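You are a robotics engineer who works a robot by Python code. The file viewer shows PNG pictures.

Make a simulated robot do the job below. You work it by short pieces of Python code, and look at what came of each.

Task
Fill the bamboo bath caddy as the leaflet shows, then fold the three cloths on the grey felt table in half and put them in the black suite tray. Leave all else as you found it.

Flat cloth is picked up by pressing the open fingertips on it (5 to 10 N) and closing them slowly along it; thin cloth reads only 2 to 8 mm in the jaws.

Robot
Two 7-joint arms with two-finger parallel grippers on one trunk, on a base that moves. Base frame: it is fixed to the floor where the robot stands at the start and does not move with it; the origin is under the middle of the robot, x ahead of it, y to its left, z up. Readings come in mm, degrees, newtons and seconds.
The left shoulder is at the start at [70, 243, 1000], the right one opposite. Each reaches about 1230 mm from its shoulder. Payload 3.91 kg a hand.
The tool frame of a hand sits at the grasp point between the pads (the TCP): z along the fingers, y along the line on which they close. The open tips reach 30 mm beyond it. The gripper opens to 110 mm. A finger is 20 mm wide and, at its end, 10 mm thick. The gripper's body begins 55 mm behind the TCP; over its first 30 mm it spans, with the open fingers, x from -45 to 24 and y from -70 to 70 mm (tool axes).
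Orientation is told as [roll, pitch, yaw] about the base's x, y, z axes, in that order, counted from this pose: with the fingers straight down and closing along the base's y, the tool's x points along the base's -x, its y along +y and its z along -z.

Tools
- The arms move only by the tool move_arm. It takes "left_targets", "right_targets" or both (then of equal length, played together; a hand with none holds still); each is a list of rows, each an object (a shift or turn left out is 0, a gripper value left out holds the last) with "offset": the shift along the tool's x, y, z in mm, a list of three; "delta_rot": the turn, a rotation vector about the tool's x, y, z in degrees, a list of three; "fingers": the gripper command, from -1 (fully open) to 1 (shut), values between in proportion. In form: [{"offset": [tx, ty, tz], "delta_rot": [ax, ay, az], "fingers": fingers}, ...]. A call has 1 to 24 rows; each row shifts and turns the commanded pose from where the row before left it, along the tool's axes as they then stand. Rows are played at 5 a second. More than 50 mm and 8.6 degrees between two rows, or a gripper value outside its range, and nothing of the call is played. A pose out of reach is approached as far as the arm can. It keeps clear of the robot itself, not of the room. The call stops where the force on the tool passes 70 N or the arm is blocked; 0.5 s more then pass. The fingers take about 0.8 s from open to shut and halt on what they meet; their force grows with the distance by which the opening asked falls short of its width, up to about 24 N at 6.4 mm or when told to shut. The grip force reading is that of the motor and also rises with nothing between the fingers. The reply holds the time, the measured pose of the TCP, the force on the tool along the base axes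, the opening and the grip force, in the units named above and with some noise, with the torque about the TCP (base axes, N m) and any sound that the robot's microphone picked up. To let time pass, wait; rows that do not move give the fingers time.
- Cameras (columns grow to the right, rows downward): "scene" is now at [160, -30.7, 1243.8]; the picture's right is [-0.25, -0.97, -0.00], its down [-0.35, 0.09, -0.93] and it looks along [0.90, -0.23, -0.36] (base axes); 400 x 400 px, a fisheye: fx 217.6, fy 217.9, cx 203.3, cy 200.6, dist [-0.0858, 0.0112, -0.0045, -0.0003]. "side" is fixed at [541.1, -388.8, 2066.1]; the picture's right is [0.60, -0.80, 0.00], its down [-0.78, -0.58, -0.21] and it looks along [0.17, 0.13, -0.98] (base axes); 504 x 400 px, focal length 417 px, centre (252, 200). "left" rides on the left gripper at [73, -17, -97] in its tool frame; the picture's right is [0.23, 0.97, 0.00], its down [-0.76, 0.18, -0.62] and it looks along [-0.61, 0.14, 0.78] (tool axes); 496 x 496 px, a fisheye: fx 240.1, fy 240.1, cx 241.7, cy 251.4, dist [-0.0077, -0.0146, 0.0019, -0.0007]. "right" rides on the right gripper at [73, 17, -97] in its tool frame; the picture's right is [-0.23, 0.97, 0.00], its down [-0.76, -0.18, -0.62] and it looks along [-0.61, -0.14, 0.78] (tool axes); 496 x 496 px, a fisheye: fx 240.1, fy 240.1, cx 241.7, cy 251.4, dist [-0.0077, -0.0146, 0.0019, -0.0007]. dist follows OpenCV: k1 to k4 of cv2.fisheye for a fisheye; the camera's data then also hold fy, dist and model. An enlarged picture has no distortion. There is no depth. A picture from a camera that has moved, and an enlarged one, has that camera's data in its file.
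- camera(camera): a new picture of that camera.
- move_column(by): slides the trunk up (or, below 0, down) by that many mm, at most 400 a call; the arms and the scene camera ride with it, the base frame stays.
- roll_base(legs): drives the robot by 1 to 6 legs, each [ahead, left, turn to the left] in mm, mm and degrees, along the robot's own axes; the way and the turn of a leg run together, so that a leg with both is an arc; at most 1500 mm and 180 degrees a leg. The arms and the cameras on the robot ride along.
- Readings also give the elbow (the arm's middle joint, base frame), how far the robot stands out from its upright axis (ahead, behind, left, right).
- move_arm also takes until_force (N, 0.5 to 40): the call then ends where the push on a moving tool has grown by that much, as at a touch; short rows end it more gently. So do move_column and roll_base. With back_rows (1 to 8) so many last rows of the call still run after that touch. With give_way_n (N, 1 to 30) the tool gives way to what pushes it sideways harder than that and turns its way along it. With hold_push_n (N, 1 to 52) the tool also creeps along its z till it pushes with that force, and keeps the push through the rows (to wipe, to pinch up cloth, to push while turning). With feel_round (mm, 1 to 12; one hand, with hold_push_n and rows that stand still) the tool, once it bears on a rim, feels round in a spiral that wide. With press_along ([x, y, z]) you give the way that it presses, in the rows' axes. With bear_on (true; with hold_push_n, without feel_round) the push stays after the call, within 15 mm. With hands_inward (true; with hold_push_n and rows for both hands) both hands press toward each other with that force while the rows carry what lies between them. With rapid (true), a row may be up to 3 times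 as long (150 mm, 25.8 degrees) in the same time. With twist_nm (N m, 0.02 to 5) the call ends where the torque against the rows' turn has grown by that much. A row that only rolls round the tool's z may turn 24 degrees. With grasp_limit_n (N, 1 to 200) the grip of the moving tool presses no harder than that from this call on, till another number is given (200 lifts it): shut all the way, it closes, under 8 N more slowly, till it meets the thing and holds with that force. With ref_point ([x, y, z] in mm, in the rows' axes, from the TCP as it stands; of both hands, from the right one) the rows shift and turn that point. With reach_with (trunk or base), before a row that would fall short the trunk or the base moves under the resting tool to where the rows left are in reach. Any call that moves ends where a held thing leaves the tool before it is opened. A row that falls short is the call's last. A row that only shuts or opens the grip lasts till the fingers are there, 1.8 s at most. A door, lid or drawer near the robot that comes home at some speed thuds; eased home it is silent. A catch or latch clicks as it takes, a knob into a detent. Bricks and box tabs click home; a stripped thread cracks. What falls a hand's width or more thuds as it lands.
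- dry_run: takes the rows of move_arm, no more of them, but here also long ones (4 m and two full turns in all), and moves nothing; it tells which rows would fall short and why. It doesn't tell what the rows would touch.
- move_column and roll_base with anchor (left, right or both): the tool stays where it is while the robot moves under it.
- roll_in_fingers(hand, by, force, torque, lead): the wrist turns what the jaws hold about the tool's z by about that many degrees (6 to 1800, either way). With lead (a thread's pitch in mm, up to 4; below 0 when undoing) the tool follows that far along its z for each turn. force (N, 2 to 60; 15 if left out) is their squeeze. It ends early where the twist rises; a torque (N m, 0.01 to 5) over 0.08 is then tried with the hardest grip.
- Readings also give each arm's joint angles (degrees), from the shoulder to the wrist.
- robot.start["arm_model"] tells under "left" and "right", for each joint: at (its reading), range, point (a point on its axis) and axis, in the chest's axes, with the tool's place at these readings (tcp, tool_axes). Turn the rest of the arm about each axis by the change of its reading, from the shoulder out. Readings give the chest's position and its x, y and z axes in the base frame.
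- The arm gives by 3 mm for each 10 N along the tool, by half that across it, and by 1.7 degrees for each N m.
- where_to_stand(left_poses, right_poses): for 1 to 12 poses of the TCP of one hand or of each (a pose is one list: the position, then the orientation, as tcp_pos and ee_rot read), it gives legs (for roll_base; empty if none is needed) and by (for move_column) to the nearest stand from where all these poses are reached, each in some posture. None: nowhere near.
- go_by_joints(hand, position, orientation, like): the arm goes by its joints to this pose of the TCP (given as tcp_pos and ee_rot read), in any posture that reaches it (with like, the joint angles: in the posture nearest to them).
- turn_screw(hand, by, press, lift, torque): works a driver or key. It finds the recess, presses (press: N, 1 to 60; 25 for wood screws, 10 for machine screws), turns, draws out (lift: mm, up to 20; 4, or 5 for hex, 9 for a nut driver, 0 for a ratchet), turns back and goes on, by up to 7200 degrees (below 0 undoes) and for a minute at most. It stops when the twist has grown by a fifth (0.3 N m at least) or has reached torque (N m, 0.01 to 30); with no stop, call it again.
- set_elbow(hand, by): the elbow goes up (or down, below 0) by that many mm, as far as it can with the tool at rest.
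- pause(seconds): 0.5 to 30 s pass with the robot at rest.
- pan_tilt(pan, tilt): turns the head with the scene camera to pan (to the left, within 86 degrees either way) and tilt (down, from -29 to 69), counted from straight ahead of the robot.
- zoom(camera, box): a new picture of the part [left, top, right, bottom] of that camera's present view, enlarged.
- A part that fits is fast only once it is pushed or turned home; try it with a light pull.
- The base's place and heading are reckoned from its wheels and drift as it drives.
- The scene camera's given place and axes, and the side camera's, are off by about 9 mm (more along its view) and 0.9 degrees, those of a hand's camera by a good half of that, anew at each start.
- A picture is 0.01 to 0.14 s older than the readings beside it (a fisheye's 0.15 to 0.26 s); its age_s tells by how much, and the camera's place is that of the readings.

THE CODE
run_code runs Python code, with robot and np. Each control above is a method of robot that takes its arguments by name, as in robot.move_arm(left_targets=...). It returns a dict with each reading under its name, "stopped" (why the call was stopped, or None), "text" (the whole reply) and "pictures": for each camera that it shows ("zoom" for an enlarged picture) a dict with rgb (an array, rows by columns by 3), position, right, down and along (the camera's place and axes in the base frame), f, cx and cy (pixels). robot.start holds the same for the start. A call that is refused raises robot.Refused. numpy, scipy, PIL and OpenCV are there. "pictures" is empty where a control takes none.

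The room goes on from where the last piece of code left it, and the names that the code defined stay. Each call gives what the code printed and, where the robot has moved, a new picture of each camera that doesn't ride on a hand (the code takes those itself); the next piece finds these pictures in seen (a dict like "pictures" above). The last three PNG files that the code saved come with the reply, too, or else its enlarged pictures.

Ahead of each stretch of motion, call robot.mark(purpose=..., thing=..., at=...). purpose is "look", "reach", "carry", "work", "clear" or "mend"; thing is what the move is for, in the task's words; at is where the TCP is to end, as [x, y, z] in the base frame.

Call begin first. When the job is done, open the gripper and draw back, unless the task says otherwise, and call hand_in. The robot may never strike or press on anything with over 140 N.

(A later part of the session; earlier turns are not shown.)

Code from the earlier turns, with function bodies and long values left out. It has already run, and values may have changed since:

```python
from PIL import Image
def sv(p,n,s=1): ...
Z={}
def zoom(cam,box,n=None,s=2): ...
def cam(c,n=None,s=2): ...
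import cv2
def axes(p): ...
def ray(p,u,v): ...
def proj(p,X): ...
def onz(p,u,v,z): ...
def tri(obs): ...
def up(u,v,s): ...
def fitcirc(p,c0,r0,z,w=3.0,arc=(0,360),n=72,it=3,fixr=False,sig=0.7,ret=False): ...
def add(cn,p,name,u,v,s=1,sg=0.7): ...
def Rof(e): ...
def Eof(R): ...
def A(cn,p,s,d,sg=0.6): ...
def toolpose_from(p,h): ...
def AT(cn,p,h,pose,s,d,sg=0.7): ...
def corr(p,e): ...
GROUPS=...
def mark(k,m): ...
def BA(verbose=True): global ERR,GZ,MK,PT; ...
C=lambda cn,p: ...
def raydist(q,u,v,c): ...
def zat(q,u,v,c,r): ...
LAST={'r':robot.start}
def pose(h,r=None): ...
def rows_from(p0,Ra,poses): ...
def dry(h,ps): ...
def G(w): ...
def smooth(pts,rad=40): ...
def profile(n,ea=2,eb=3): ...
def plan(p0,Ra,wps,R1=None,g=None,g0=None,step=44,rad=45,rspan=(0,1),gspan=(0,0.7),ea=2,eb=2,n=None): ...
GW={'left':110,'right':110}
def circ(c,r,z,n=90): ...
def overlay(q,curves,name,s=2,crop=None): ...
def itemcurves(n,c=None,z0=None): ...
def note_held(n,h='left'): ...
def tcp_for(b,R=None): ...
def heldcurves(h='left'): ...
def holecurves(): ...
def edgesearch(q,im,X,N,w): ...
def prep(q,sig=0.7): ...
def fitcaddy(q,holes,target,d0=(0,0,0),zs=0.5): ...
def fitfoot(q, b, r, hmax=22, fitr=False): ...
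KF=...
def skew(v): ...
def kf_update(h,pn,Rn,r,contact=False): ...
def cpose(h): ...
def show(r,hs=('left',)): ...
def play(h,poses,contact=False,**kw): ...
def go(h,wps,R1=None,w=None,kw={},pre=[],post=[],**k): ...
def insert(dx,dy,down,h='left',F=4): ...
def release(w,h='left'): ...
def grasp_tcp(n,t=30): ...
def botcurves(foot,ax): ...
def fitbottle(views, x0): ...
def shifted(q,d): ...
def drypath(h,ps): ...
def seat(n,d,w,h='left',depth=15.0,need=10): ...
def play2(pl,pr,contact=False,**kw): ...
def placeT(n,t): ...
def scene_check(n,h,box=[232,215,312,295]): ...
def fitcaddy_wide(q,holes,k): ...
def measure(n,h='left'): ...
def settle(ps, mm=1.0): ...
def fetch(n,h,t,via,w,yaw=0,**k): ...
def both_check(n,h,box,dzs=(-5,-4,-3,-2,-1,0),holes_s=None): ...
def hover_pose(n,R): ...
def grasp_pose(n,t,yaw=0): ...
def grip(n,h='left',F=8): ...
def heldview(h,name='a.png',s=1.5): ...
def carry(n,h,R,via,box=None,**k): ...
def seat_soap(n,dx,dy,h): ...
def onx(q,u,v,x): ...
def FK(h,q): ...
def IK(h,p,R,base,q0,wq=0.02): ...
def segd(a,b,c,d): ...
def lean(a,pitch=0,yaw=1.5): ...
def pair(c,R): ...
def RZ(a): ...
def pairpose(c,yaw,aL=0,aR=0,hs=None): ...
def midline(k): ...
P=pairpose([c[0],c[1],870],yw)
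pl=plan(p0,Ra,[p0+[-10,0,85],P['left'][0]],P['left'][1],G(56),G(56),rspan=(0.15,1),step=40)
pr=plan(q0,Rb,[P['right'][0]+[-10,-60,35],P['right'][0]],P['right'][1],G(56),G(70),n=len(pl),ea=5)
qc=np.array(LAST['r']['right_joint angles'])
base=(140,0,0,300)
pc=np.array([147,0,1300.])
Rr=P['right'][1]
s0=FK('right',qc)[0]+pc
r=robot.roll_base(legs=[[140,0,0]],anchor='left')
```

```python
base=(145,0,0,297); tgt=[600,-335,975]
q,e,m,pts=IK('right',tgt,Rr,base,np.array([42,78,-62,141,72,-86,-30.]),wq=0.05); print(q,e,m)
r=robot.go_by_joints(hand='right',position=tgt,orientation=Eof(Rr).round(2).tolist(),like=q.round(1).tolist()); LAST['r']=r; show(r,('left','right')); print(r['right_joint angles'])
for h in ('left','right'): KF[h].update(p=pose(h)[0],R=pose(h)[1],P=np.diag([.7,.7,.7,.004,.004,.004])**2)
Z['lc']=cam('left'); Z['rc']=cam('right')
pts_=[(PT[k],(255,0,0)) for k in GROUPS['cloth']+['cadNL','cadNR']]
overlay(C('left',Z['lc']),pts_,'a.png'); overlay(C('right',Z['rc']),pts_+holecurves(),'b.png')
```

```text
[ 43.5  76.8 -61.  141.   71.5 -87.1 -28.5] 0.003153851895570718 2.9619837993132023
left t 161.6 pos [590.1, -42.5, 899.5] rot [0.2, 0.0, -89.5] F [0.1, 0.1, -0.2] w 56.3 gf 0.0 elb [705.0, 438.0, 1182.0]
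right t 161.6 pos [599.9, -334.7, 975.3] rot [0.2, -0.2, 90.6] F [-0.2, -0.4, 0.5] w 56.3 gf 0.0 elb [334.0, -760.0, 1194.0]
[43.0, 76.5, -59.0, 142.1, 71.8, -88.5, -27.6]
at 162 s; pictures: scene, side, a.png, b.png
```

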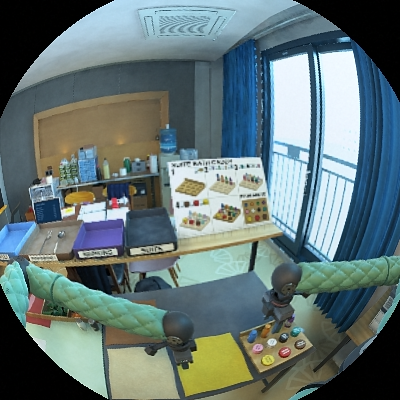

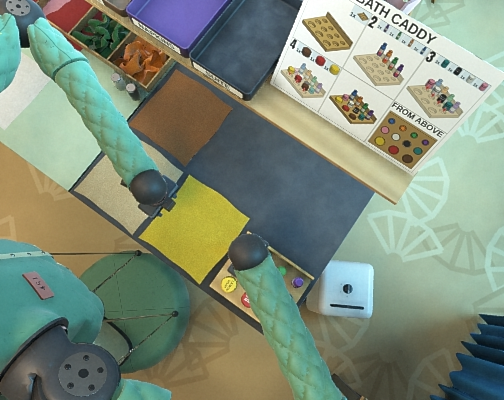

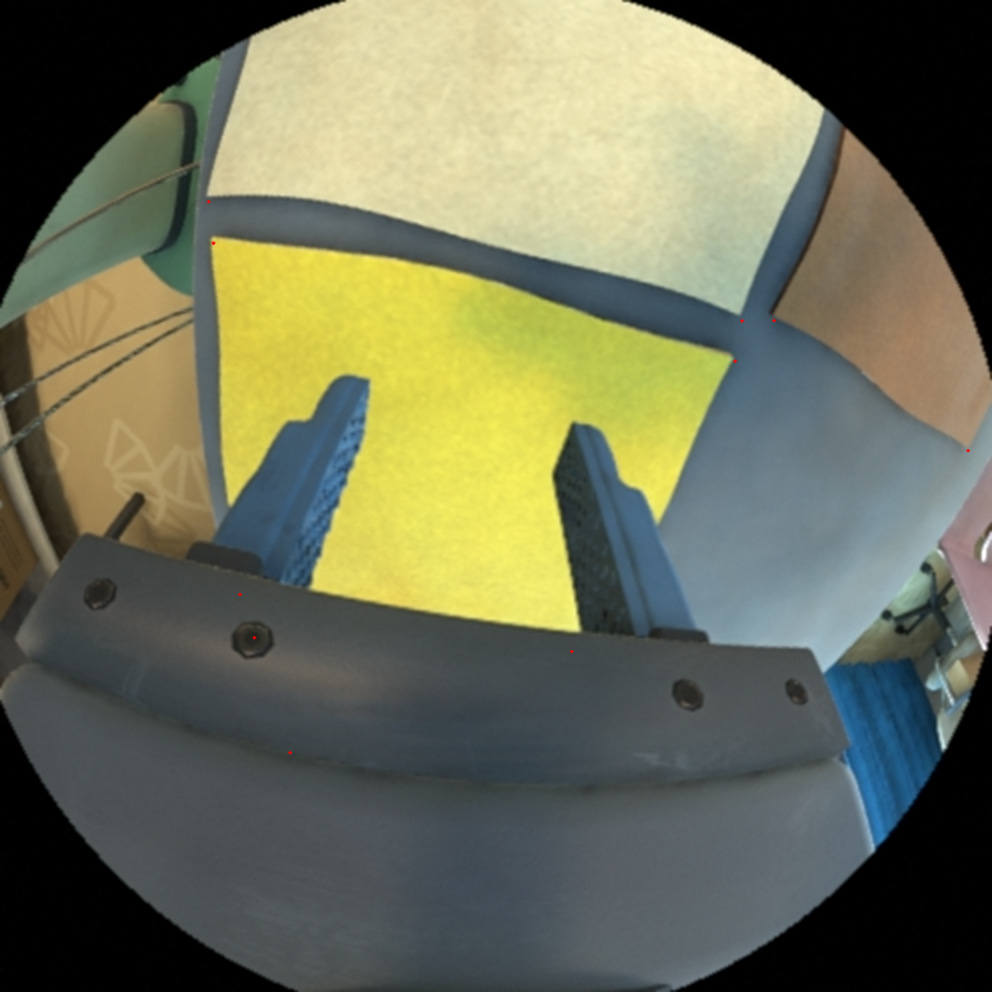

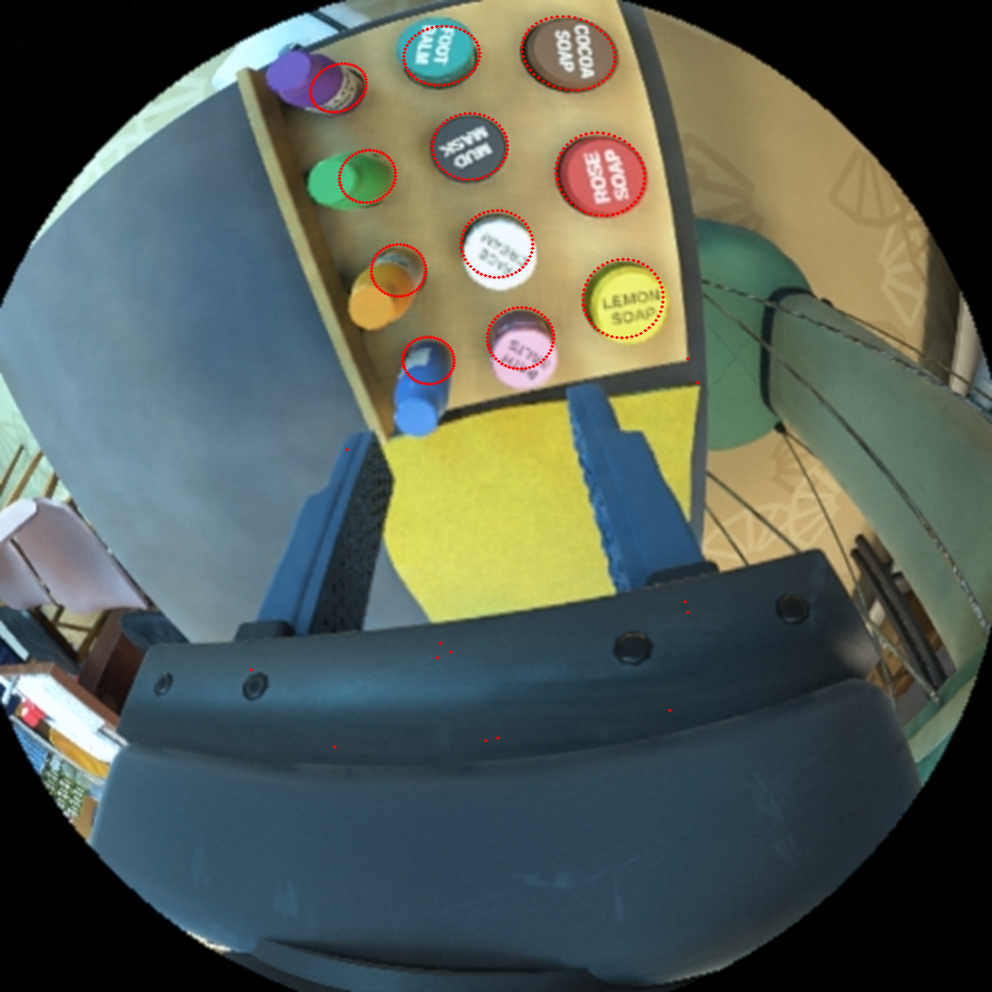

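```python
q=C('left',Z['lc'])
for k,uv in dict(yelNL=(211,237),yelFL=(735,354),beiNR=(207,196),beiFR=(742,316),brnNR=(774,315)).items(): print(k,onz(q,*up(*uv,2),785)-PT[k])
q=C('right',Z['rc'])
for k,uv,z in [('yelNR',(699,387),785),('cadNL',(689,362),801.9)]: print(k,onz(q,*up(*uv,2),z)-PT[k])
def ortho(q,x0,x1,y0,y1,z,s=2):
    xs=np.arange(x1,x0,-1/s); ys=np.arange(y1,y0,-1/s); X,Y=np.meshgrid(xs,ys,indexing='ij')
    uv=proj(q,np.stack([X,Y,np.full_like(X,z)],-1)).astype(np.float32)
    return cv2.remap(q['rgb'],uv[...,0],uv[...,1],cv2.INTER_CUBIC)
def grid(im,x0,x1,y0,y1,s,st=50):
    im=im.copy()
    for x in range(int(np.ceil(x0/st)*st),int(x1),st):
        v=int((x1-x)*s); cv2.line(im,(0,v),(12,v),(255,255,255),1); cv2.putText(im,str(x),(14,v+4),0,0.45,(255,255,255),1,cv2.LINE_AA)
        for y in range(int(np.ceil(y0/st)*st),int(y1),st): cv2.drawMarker(im,(int((y1-y)*s),v),(255,0,0),cv2.MARKER_CROSS,5,1)
    for y in range(int(np.ceil(y0/st)*st),int(y1),st):
        u=int((y1-y)*s); cv2.putText(im,str(y),(u-14,14),0,0.45,(255,255,255),1,cv2.LINE_AA)
    return im
def topview(q,x0,x1,y0,y1,z,name,s=2):
    Image.fromarray(grid(ortho(q,x0,x1,y0,y1,z,s),x0,x1,y0,y1,s)).save(name)
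topview(C('side',Z['s0']),420,1020,-300,320,785,'a.png',1.6)
topview(C('side',zoom('side',[60,55,270,290])),420,1020,-300,320,785,'b.png',1.6)
```

```text
yelNL [-1.4  2.7 -0. ]
yelFL [-1.   3.1 -0.9]
beiNR [-0.9  2.5  0.2]
beiFR [-1.1  2.2  0.5]
brnNR [-1.   2.4  0. ]
yelNR [-1.4  4.1 -0.1]
cadNL [-1.1  2.8 -0. ]
at 162 s; pictures: a.png, b.png
```

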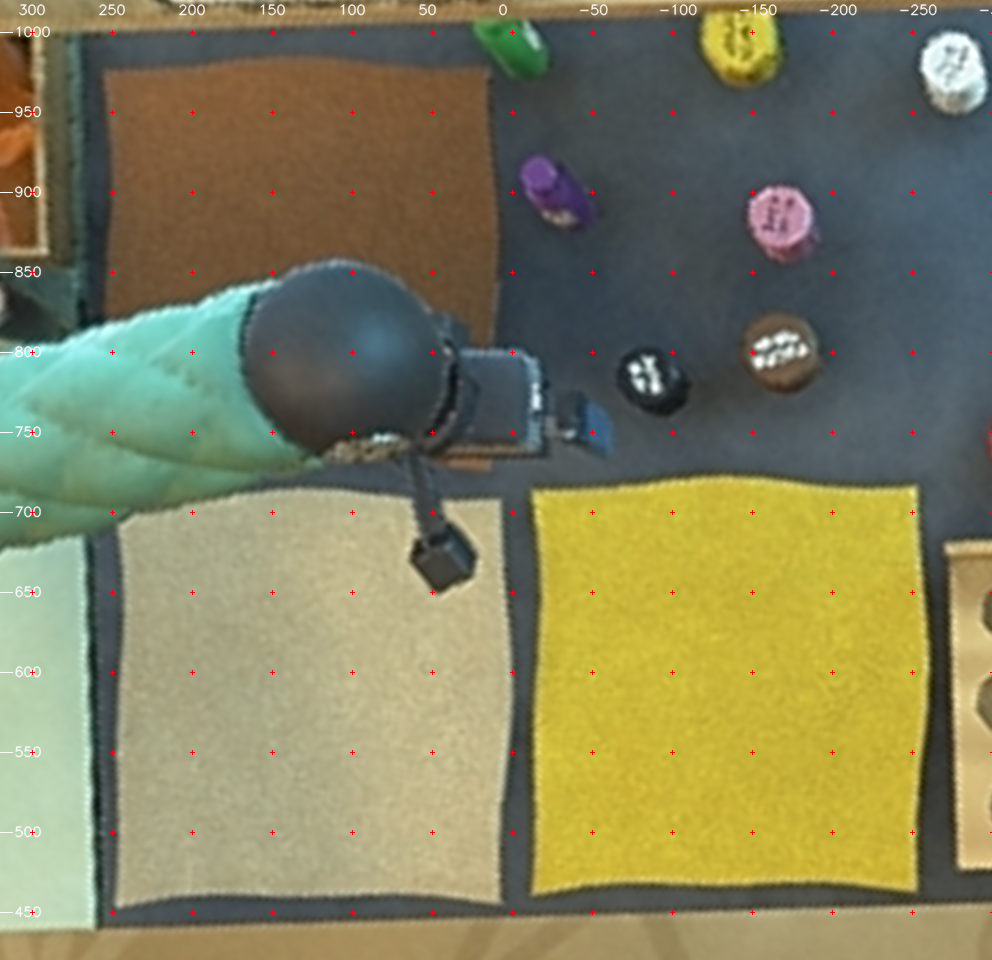

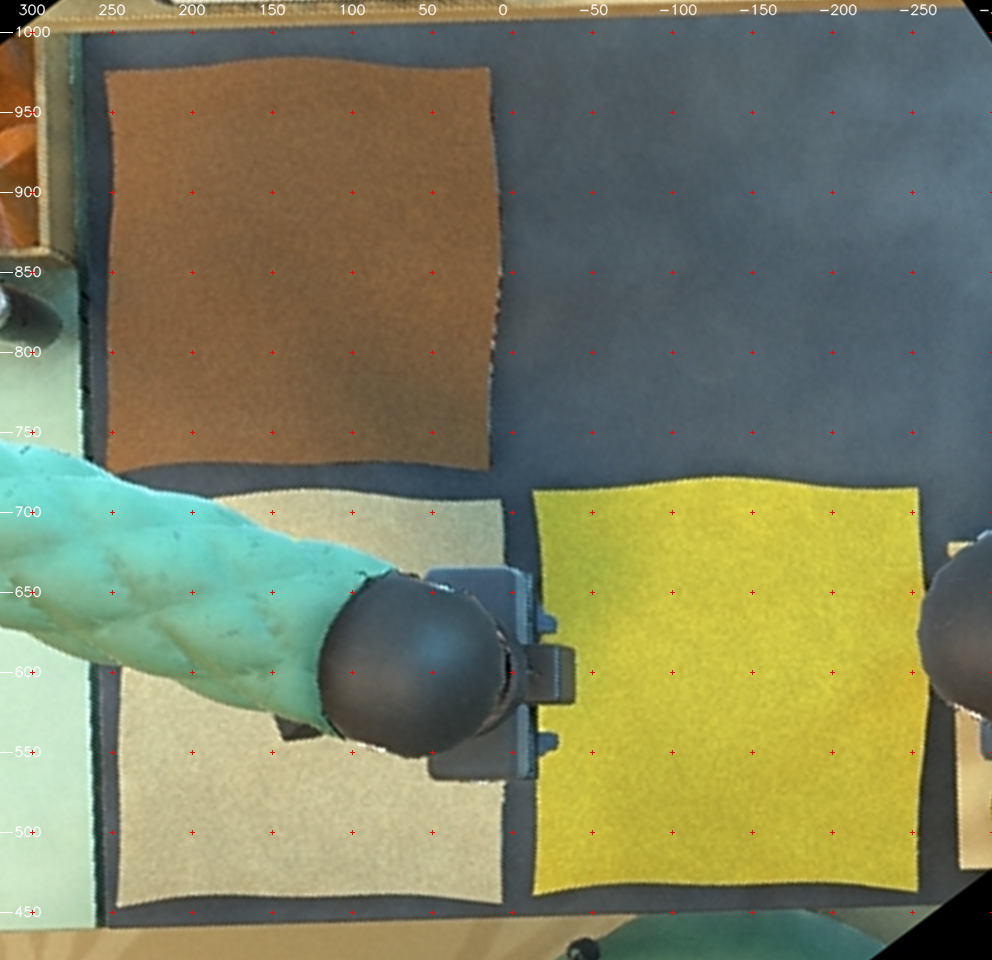

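```python
OFF=np.array([-1.1,2.8,0])
def cloth_center(k):
    c,yw=midline(k); return np.array([c[0]+2,c[1]-4,788.0])+OFF,yw
def pinch(F=7,w0=56,n=9):
    a,b=cpose('left'),cpose('right'); gs=[G(w0)]+[G(w) for w in np.linspace(w0,0,n+1)[1:]]+[1.0]
    r=robot.move_arm(left_targets=[{'fingers':float(g)} for g in gs],right_targets=[{'fingers':float(g)} for g in gs],hold_push_n=F); LAST['r']=r
    for h in ('left','right'):
        k=KF[h]; k['p']=pose(h)[0]; k['P'][:3,:]=0; k['P'][:,:3]=0; k['P'][:3,:3]=np.eye(3)*2; GW[h]=0
    show(r,('left','right')); return r
c,yw=cloth_center('yel'); P=pairpose(c,yw); print(P['left'][0],P['right'][0])
pr=plan(*cpose('right'),[P['right'][0]+[0,0,105],P['right'][0]],P['right'][1],step=34,eb=3,rad=50)
pl=plan(*cpose('left'),[P['left'][0]],P['left'][1],n=len(pr),ea=4,eb=3)
txt=robot.dry_run(left_targets=rows_from(*cpose('left'),pl),right_targets=rows_from(*cpose('right'),pr))['text']; print(txt); assert txt.startswith('every')
robot.mark(purpose='reach',thing='yellow cloth',at=P['right'][0].tolist())
r=play2(pl,pr); print(r['left_joint angles'],r['right_joint angles'])
robot.mark(purpose='work',thing='yellow cloth',at=(P['right'][0]-[0,0,4]).tolist())
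r=pinch()
zoom('left',[90,70,390,370],'a.png'); zoom('right',[100,70,400,370],'b.png'); zoom('scene',[150,300,270,400],'c.png',2.5);
```

```text
[588.8 -43.9 818. ] [ 590.4 -227.9  818. ]
every row is in reach
left t 164.2 pos [588.7, -43.7, 818.0] rot [0.2, 0.0, -89.5] F [-0.2, 0.1, 0.0] w 56.3 gf 0.0 elb [695.0, 430.0, 1135.0]
right t 164.2 pos [590.8, -228.9, 818.1] rot [-0.2, -0.1, 90.5] F [0.2, 0.0, 0.3] w 56.3 gf 0.1 elb [395.0, -689.0, 1050.0]
[73.0, 23.8, -110.5, 125.3, 60.3, -77.9, 18.1] [34.2, 59.4, -69.2, 135.2, 50.5, -88.2, -19.3]
left t 177.6 pos [589.6, -44.1, 813.2] rot [0.5, 0.2, -89.7] F [0.9, 2.7, 7.6] w 6.1 gf 5.8 elb [694.0, 429.0, 1131.0]
right t 177.6 pos [590.4, -228.6, 812.9] rot [-0.4, 0.0, 90.3] F [0.0, 0.2, 6.4] w 4.5 gf 24.0 elb [393.0, -689.0, 1048.0]
at 178 s; pictures: scene, side, a.png, b.png, c.png
```

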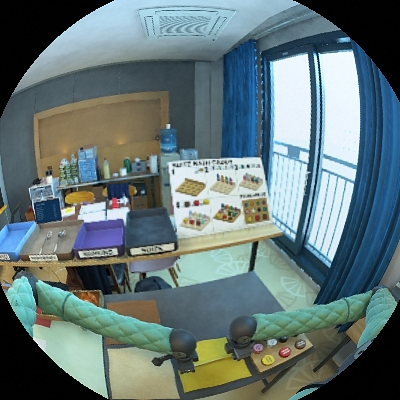

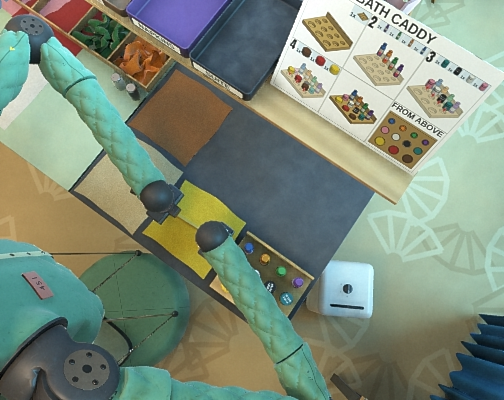

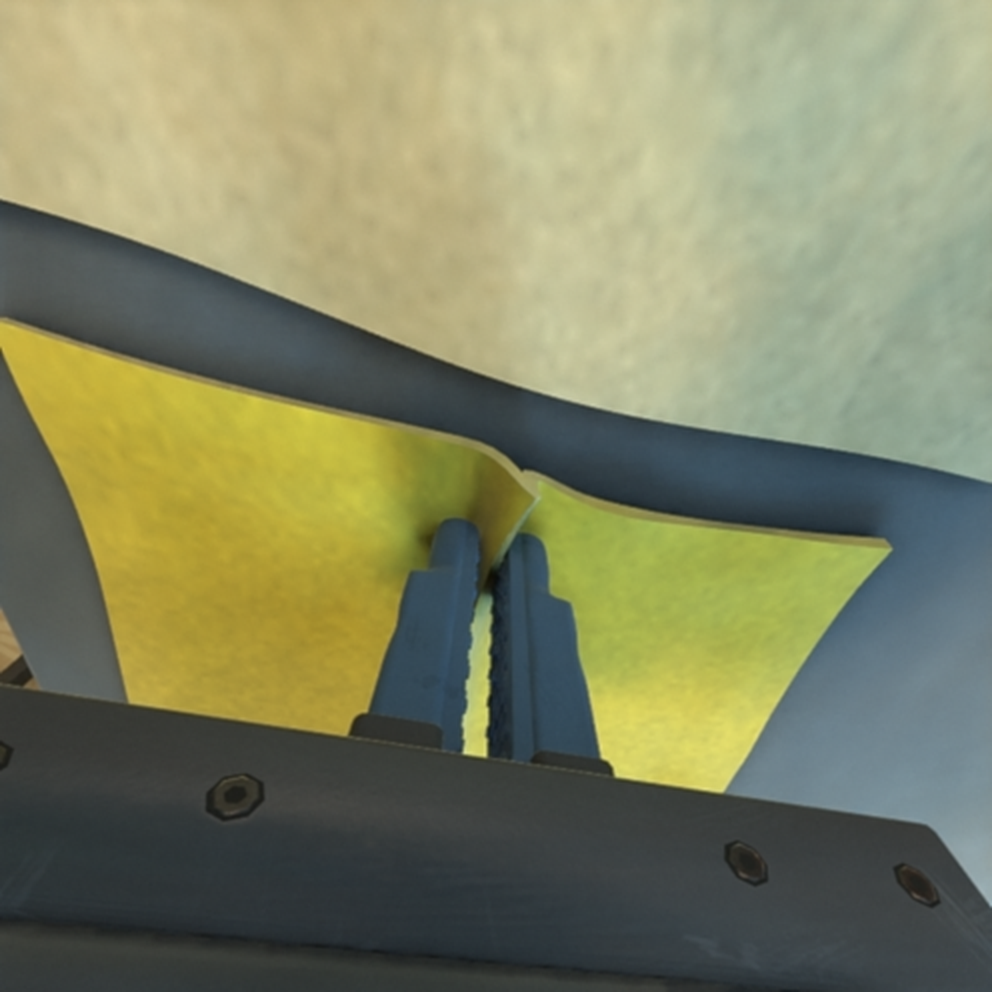

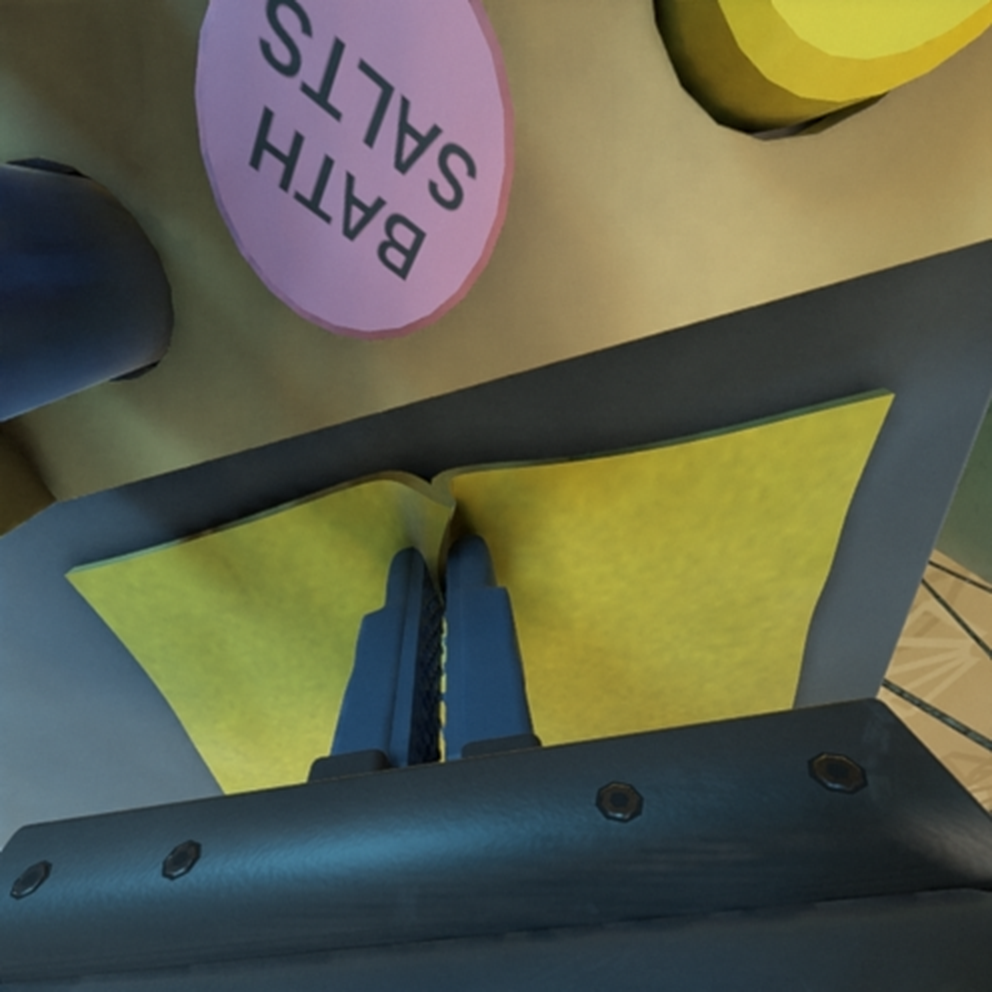

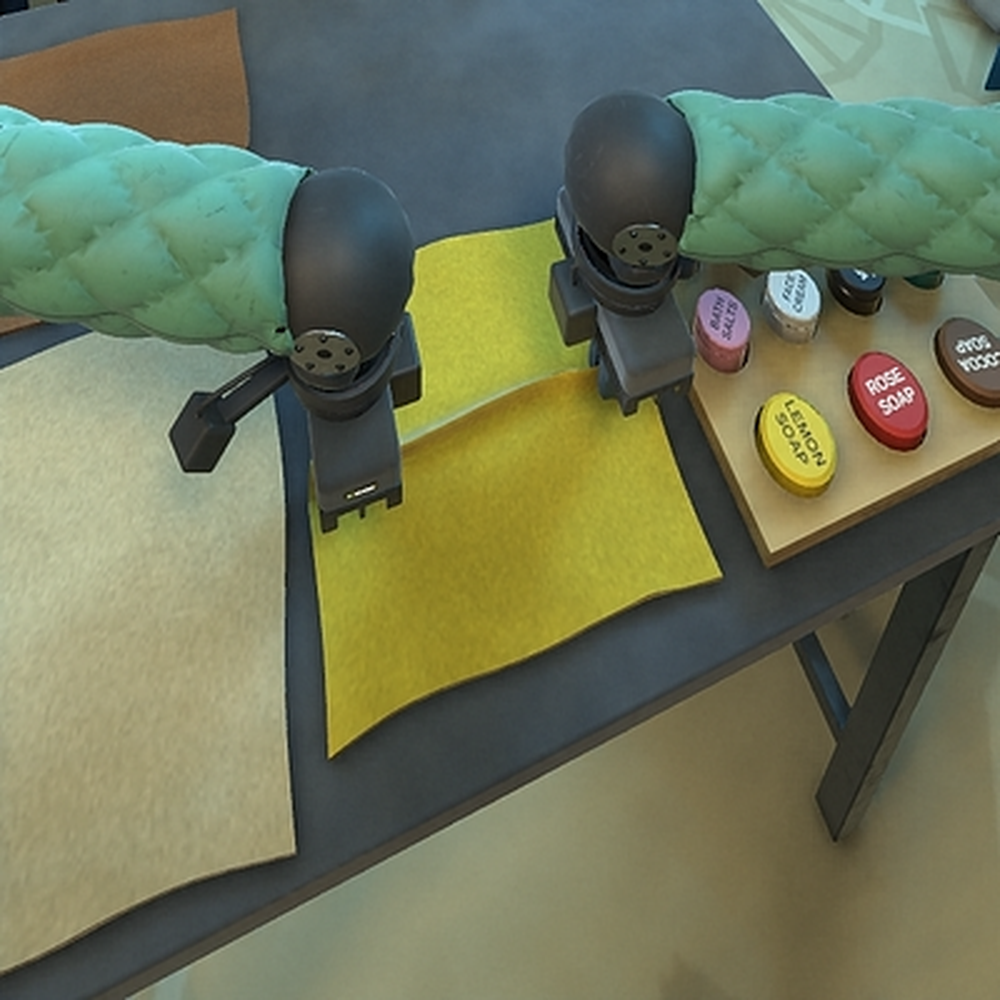

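```python
ql=C('left',zoom('left',[90,70,390,370])); qr=C('right',zoom('right',[100,70,400,370]))
print('L',onz(ql,*up(0,318,2),785),onz(ql,*up(891,546,2),785),pose('left')[0],'R',onz(qr,*up(893,395,2),785),onz(qr,*up(66,574,2),785),pose('right')[0])
def pair_now():
    tl=cpose('left')[0]+30*cpose('left')[1][:,2]; tr=cpose('right')[0]+30*cpose('right')[1][:,2]; d=tl-tr
    return (tl+tr)/2,np.degrees(np.arctan2(d[1],d[0])),np.linalg.norm(d[:2])/2
def pairrows(states,g=None):
    pl=[];pr=[]
    for i,s in enumerate(states):
        P=pairpose(s[:3],s[3],s[4],s[5],s[6]); gg=g[i] if isinstance(g,list) else g
        pl.append((*P['left'],gg)); pr.append((*P['right'],gg))
    return pl,pr
def dry2(pl,pr):
    t=robot.dry_run(left_targets=rows_from(*cpose('left'),pl),right_targets=rows_from(*cpose('right'),pr))['text']; print(t); return t.startswith('every')
c0,yw0,hs0=pair_now(); print(c0,yw0,hs0)
S=[np.r_[c0+[25*u**2,0,140*u],yw0,0,0,hs0-1.0*u] for u in profile(9,2,3)]
pl,pr=pairrows(S); assert dry2(pl,pr)
robot.mark(purpose='work',thing='yellow cloth',at=pr[-1][0].tolist())
r=play2(pl,pr)
zoom('left',[90,70,390,370],'a.png'); zoom('right',[100,70,400,370],'b.png'); zoom('scene',[150,290,270,400],'c.png',2.5);
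```

```text
L [481.  -11.2 785. ] [692.9 -12.8 785. ] [589.6 -44.1 813.2] R [ 481.4 -252.5  785. ] [ 696.9 -253.6  785. ] [ 590.4 -228.6  812.9]
[ 590.  -136.4  783.1] 90.25144140322901 92.2609558025295
every row is in reach
left t 180.3 pos [614.2, -44.4, 950.4] rot [-0.1, 0.0, -89.7] F [-0.2, -0.3, -0.3] w 4.5 gf 24.1 elb [709.0, 443.0, 1213.0]
right t 180.3 pos [616.0, -227.7, 949.5] rot [-0.4, 0.1, 90.3] F [0.2, -0.1, -0.1] w 4.5 gf 24.1 elb [433.0, -691.0, 1088.0]
at 182 s; pictures: scene, side, a.png, b.png, c.png
```

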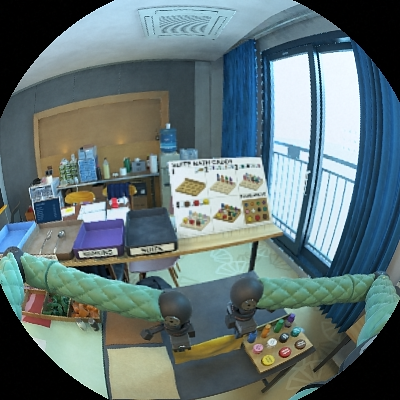

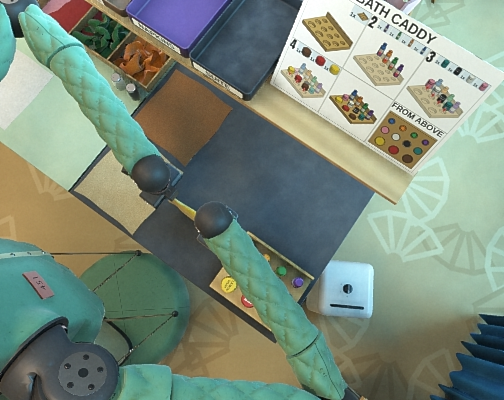

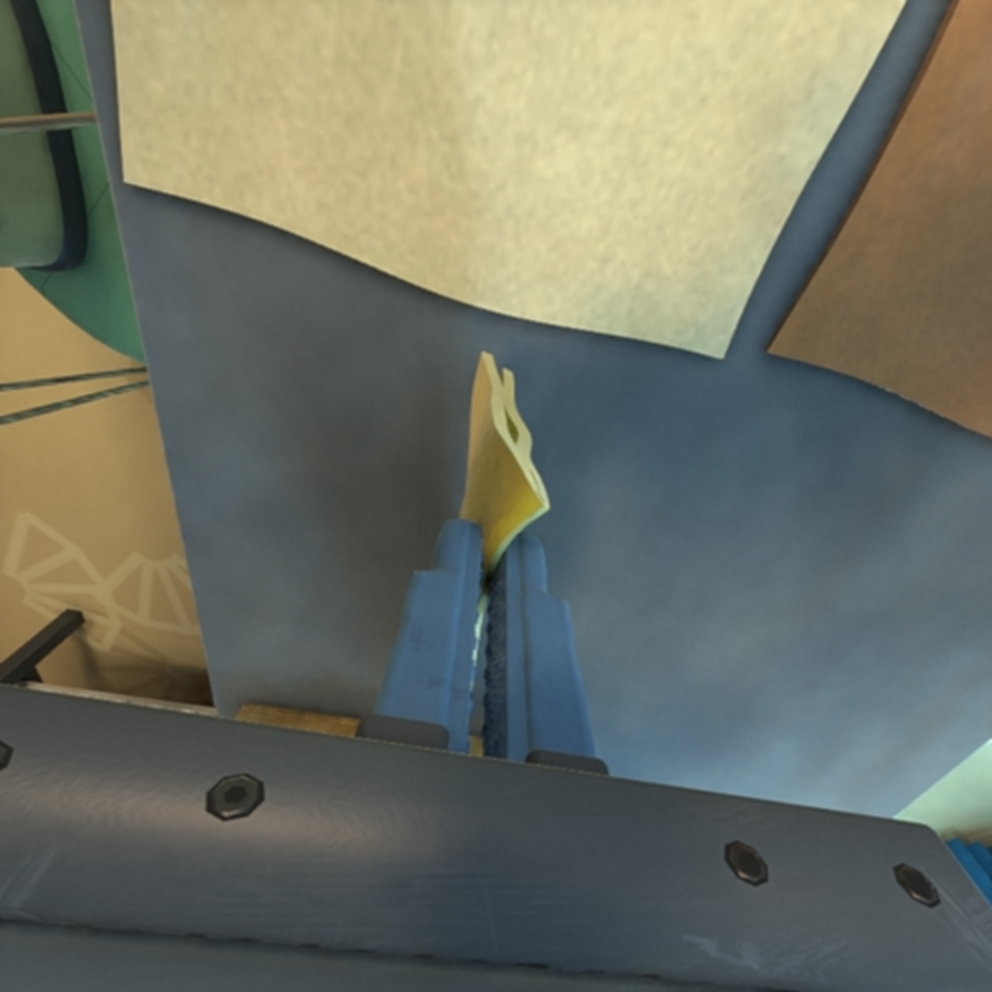

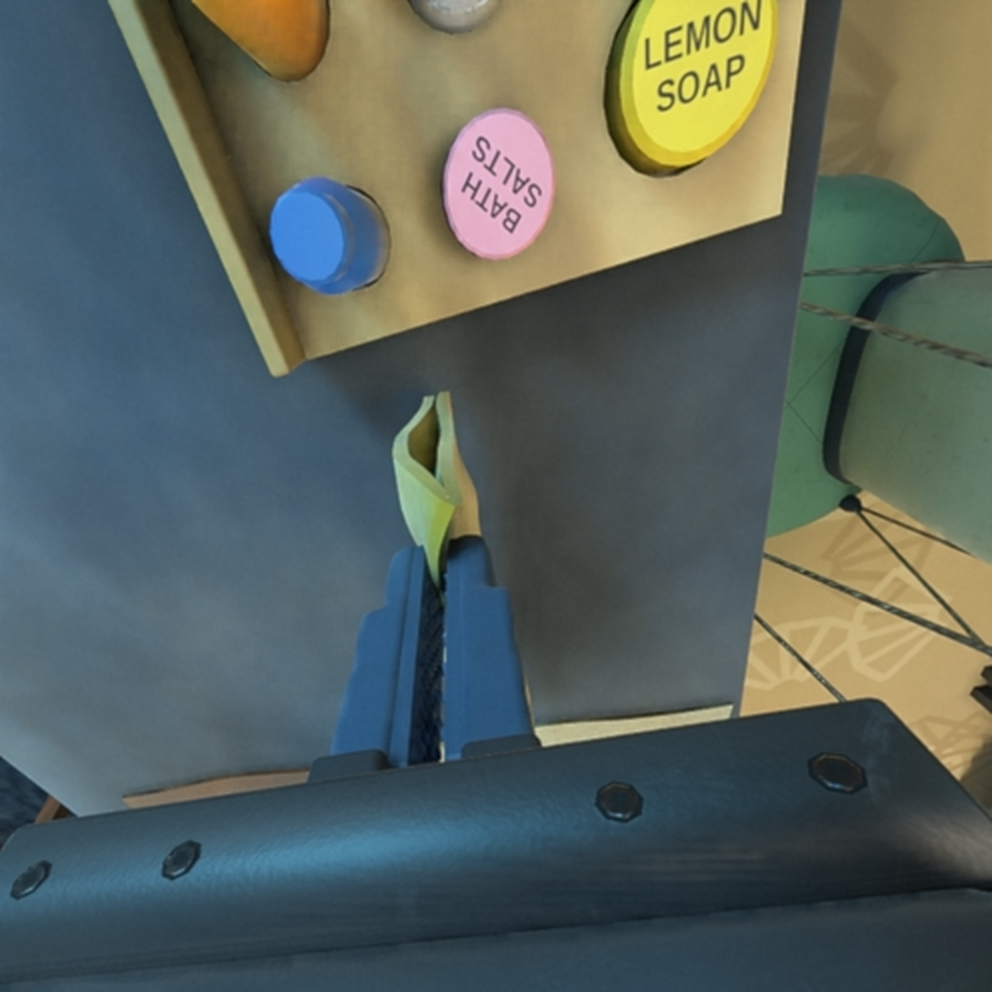

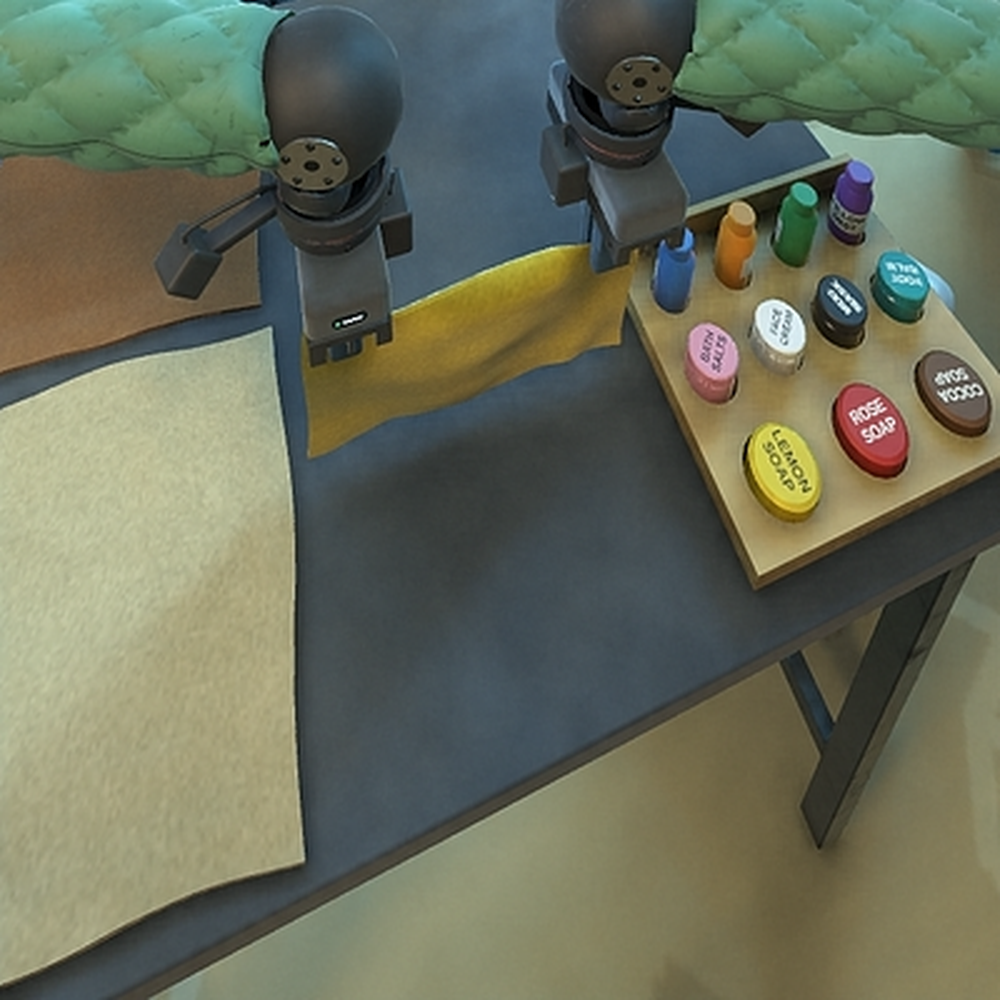

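```python
ql=C('left',zoom('left',[90,70,390,370])); qr=C('right',zoom('right',[100,70,400,370])); qs=C('scene',zoom('scene',[150,290,270,400]))
print(tri([(ql,*up(486,352,2)),(qs,*up(308,458,2.5))]),tri([(qr,*up(445,392,2)),(qs,*up(620,346,2.5))]),pair_now())
Z['tr5']=zoom('scene',[110,185,200,275]); qt=C('scene',Z['tr5'])
def rect(c,a,b,z,yaw=1.6,n=30):
    P_=[]
    for s,e in [((-a,-b),(a,-b)),((a,-b),(a,b)),((a,b),(-a,b)),((-a,b),(-a,-b))]:
        for t in np.linspace(0,1,n): P_.append(RZ(yaw)@np.r_[np.array(s)*(1-t)+np.array(e)*t,0]+[c[0],c[1],z])
    return np.array(P_)
TC=np.array([1048.5,-11.5,0])+OFF
overlay(qt,[(rect(TC,147,92,1144),(255,0,0)),(rect(TC,143,88,1102),(0,255,0))],'a.png',2.5)
overlay(C('side',Z['tr3']),[(rect(TC-OFF,147,92,1144),(255,0,0)),(rect(TC-OFF,143,88,1102),(0,255,0))],'b.png',2)
```

```text
(array([602.2, -11.8, 817.3]), [1.5, 1.5]) (array([ 612.4, -251.6,  803.9]), [1.1, 1.1]) (array([ 615.1, -136.1,  920.4]), np.float64(90.52162252730443), np.float64(91.59586274904862))
at 182 s; pictures: a.png, b.png
```

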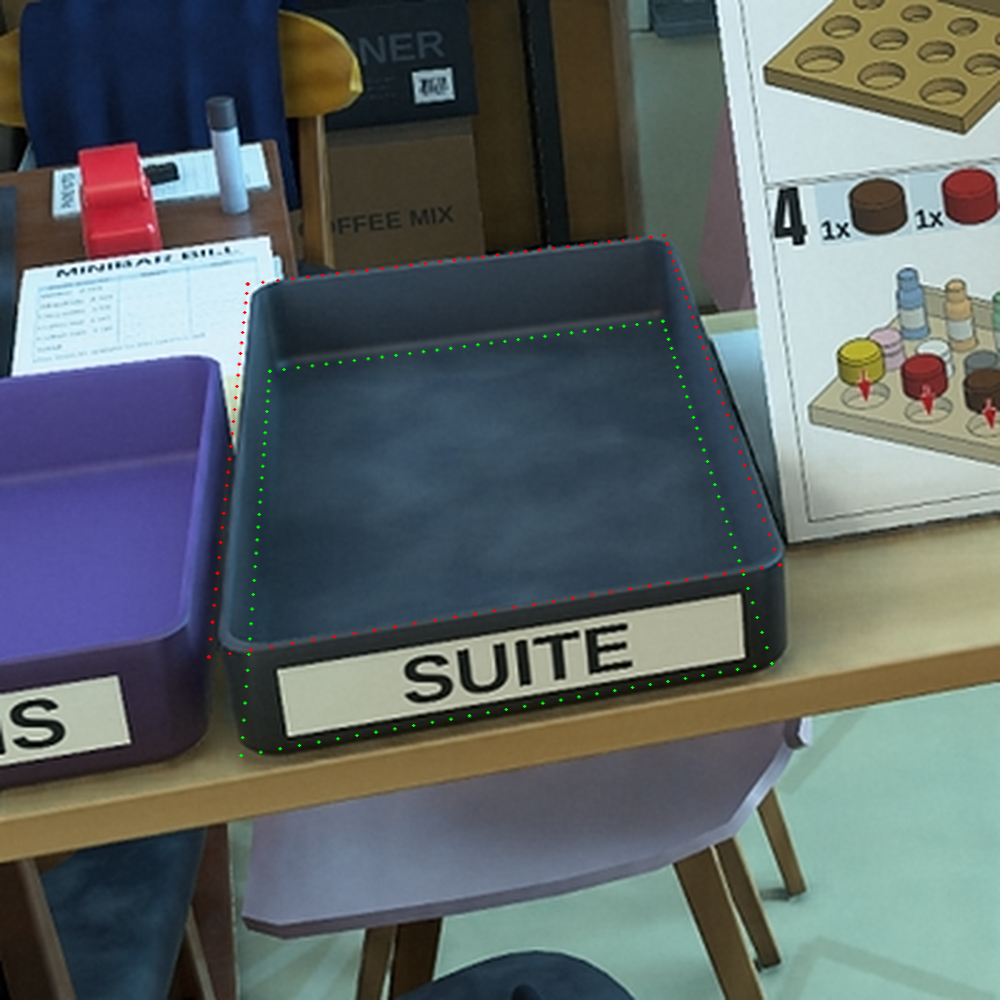

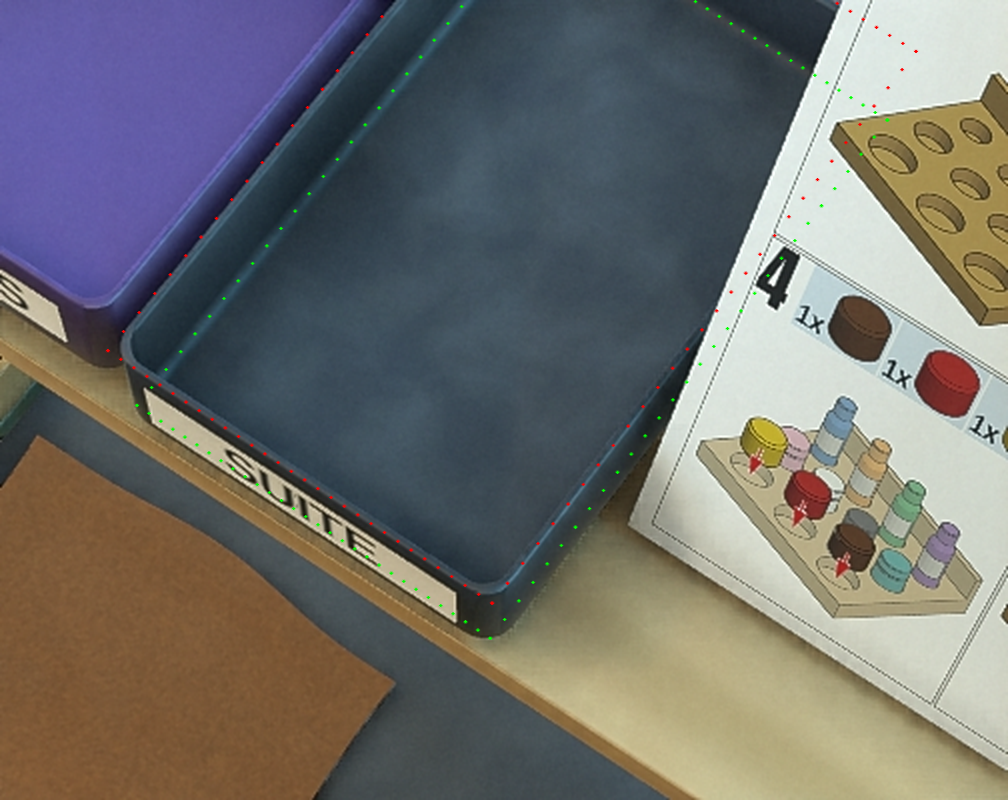

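```python
TC=np.array([1046.0,-11.5,0]); TYAW=1.6; FLOOR=1102.
def tray_pt(v,h,u=0): return np.r_[(TC+RZ(TYAW)@[u,v,0])[:2],FLOOR+h]
def statepath(W,step=36,rad=90,ea=2,eb=3):
    W=np.array(W,float); Pp=smooth([w[:3] for w in W],rad); s=np.r_[0,np.cumsum(np.linalg.norm(np.diff(Pp,axis=0),axis=1))]
    sw=np.array([s[np.argmin(np.linalg.norm(Pp-w[:3],axis=1))] for w in W])
    from scipy.interpolate import PchipInterpolator
    fa=PchipInterpolator(sw,W[:,3:])
    for n in range(3,80):
        u=profile(n,ea,eb)*s[-1]; S=[np.r_[[np.interp(x,s,Pp[:,j]) for j in range(3)],fa(x)] for x in u]
        pl,pr=pairrows([W[0]]+S); ok=True
        for pp in (pl,pr):
            rows=rows_from(pp[0][0],pp[0][1],pp[1:])
            if max(np.linalg.norm(x['offset']) for x in rows)>step or max(np.linalg.norm(x['delta_rot']) for x in rows)>7.5: ok=False
        if ok: return S
def simulate(S,base=(145,0,0,297)):
    qq={h:np.array(LAST['r'][h+'_joint angles']) for h in ('left','right')}; out=[]
    for s in S[::2]+[S[-1]]:
        P=pairpose(s[:3],*s[3:]); o={h:IK(h,*P[h],base,qq[h]) for h in P}
        for h in o: qq[h]=o[h][0]
        out.append((round(o['left'][2]),round(o['right'][2]),round(segd(o['left'][3][3],o['left'][3][5],o['right'][3][3],o['right'][3][5]))))
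    print(out,qq['right'].round())
c0,yw0,hs0=pair_now(); hs0=91.3
W=[np.r_[c0,yw0,0,0,hs0],[700,-85,1070,62,3,0,hs0],[765,-35,1292,22,14,4,hs0],np.r_[tray_pt(-25,188),TYAW,32,11,hs0],np.r_[tray_pt(-66,122),TYAW,35,12,hs0]]
S=statepath(W,step=42,rad=100); print(len(S))
for s in S: print(s.round(0).astype(int).tolist(),'far end x',round(s[0]+124*np.cos(np.radians(s[3]))),'edge z',round(s[2]-115))
simulate(S); pl,pr=pairrows(S); print(dry2(pl[:24],pr[:24]))
```

```text
23
[620, -133, 929, 89, 0, 0, 91] far end x 622 edge z 814
[631, -127, 948, 86, 0, 0, 91] far end x 640 edge z 833
[648, -117, 978, 80, 1, 0, 91] far end x 669 edge z 863
[664, -107, 1007, 74, 1, 0, 91] far end x 697 edge z 892
[679, -97, 1038, 69, 2, 0, 91] far end x 725 edge z 923
[694, -88, 1069, 63, 3, 0, 91] far end x 750 edge z 954
[706, -79, 1101, 56, 4, 0, 91] far end x 775 edge z 986
[718, -71, 1134, 49, 5, 1, 91] far end x 799 edge z 1019
[728, -63, 1167, 42, 7, 1, 91] far end x 820 edge z 1052
[738, -56, 1200, 35, 9, 2, 91] far end x 839 edge z 1085
[752, -49, 1232, 29, 11, 3, 91] far end x 860 edge z 1117
[773, -42, 1260, 24, 13, 4, 91] far end x 886 edge z 1145
[802, -38, 1279, 20, 15, 5, 91] far end x 919 edge z 1164
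[836, -36, 1289, 16, 18, 5, 91] far end x 955 edge z 1174
[871, -36, 1291, 12, 20, 7, 91] far end x 993 edge z 1176
[907, -36, 1291, 8, 23, 8, 91] far end x 1029 edge z 1176
[942, -36, 1291, 5, 26, 9, 91] far end x 1066 edge z 1176
[978, -37, 1289, 3, 29, 10, 91] far end x 1101 edge z 1174
[1012, -42, 1281, 2, 31, 11, 91] far end x 1136 edge z 1166
[1039, -53, 1263, 2, 33, 11, 91] far end x 1163 edge z 1148
[1047, -66, 1242, 2, 34, 12, 91] far end x 1171 edge z 1127
[1048, -74, 1229, 2, 35, 12, 91] far end x 1172 edge z 1114
[1048, -77, 1224, 2, 35, 12, 91] far end x 1172 edge z 1109
[(15, 4, 183), (17, 4, 183), (20, 5, 183), (24, 1, 183), (27, 0, 184), (27, 0, 185), (27, 0, 187), (29, 0, 190), (31, 0, 189), (31, 0, 185), (34, 2, 184), (36, 3, 186), (36, 3, 186)] [  93.   28.  -80.   91.   88. -112.   61.]
every row is in reach
True
at 182 s; pictures: scene, side
```

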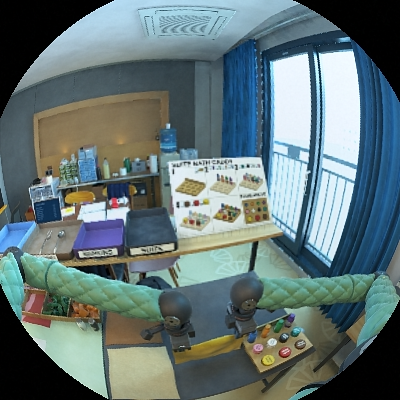

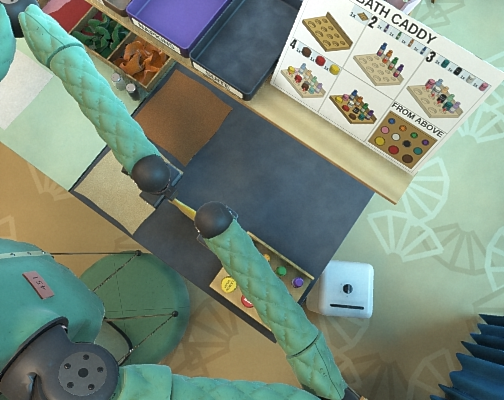

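```python
W=[np.r_[c0,yw0,0,0,hs0],[695,-85,1070,62,3,0,hs0],[750,-35,1303,22,14,0,hs0],np.r_[tray_pt(-25,198),TYAW,32,2,hs0],np.r_[tray_pt(-66,122),TYAW,35,5,hs0]]
S=statepath(W,step=42,rad=100); print(len(S)); simulate(S); pl,pr=pairrows(S); assert len(S)<=24 and dry2(pl,pr)
robot.mark(purpose='carry',thing='yellow cloth',at=pairpose(tray_pt(38,12),TYAW,20,12)['right'][0].tolist())
r=play2(pl,pr); print(r['left_joint angles'],r['right_joint angles'])
Z['y1']=zoom('left',[90,70,390,370],'a.png'); Z['y2']=zoom('right',[100,70,400,370],'b.png'); Z['y3']=zoom('scene',[100,165,210,275],'c.png',2.5);
```

```text
23
[(15, 4, 183), (17, 4, 183), (20, 5, 183), (23, 0, 183), (27, 0, 185), (27, 0, 188), (27, 0, 193), (29, 0, 199), (30, 0, 206), (31, 1, 208), (34, 3, 206), (36, 3, 206), (36, 3, 206)] [  88.   29.  -71.   92.   86. -112.   60.]
every row is in reach
left t 187.6 pos [1138.4, -57.8, 1247.5] rot [34.9, 0.1, -178.3] F [-0.6, -0.1, 0.3] w 4.5 gf 24.3 elb [741.0, 361.0, 1298.0]
right t 187.6 pos [956.8, -76.9, 1252.6] rot [-4.9, 0.0, 1.6] F [0.8, -0.2, 0.5] w 4.5 gf 23.7 elb [686.0, -487.0, 1389.0]
[89.0, 16.2, -72.8, 61.2, 104.6, -78.4, -134.3] [100.9, 30.9, -88.4, 93.9, 97.0, -100.6, 61.7]
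at 188 s; pictures: scene, side, a.png, b.png, c.png
```

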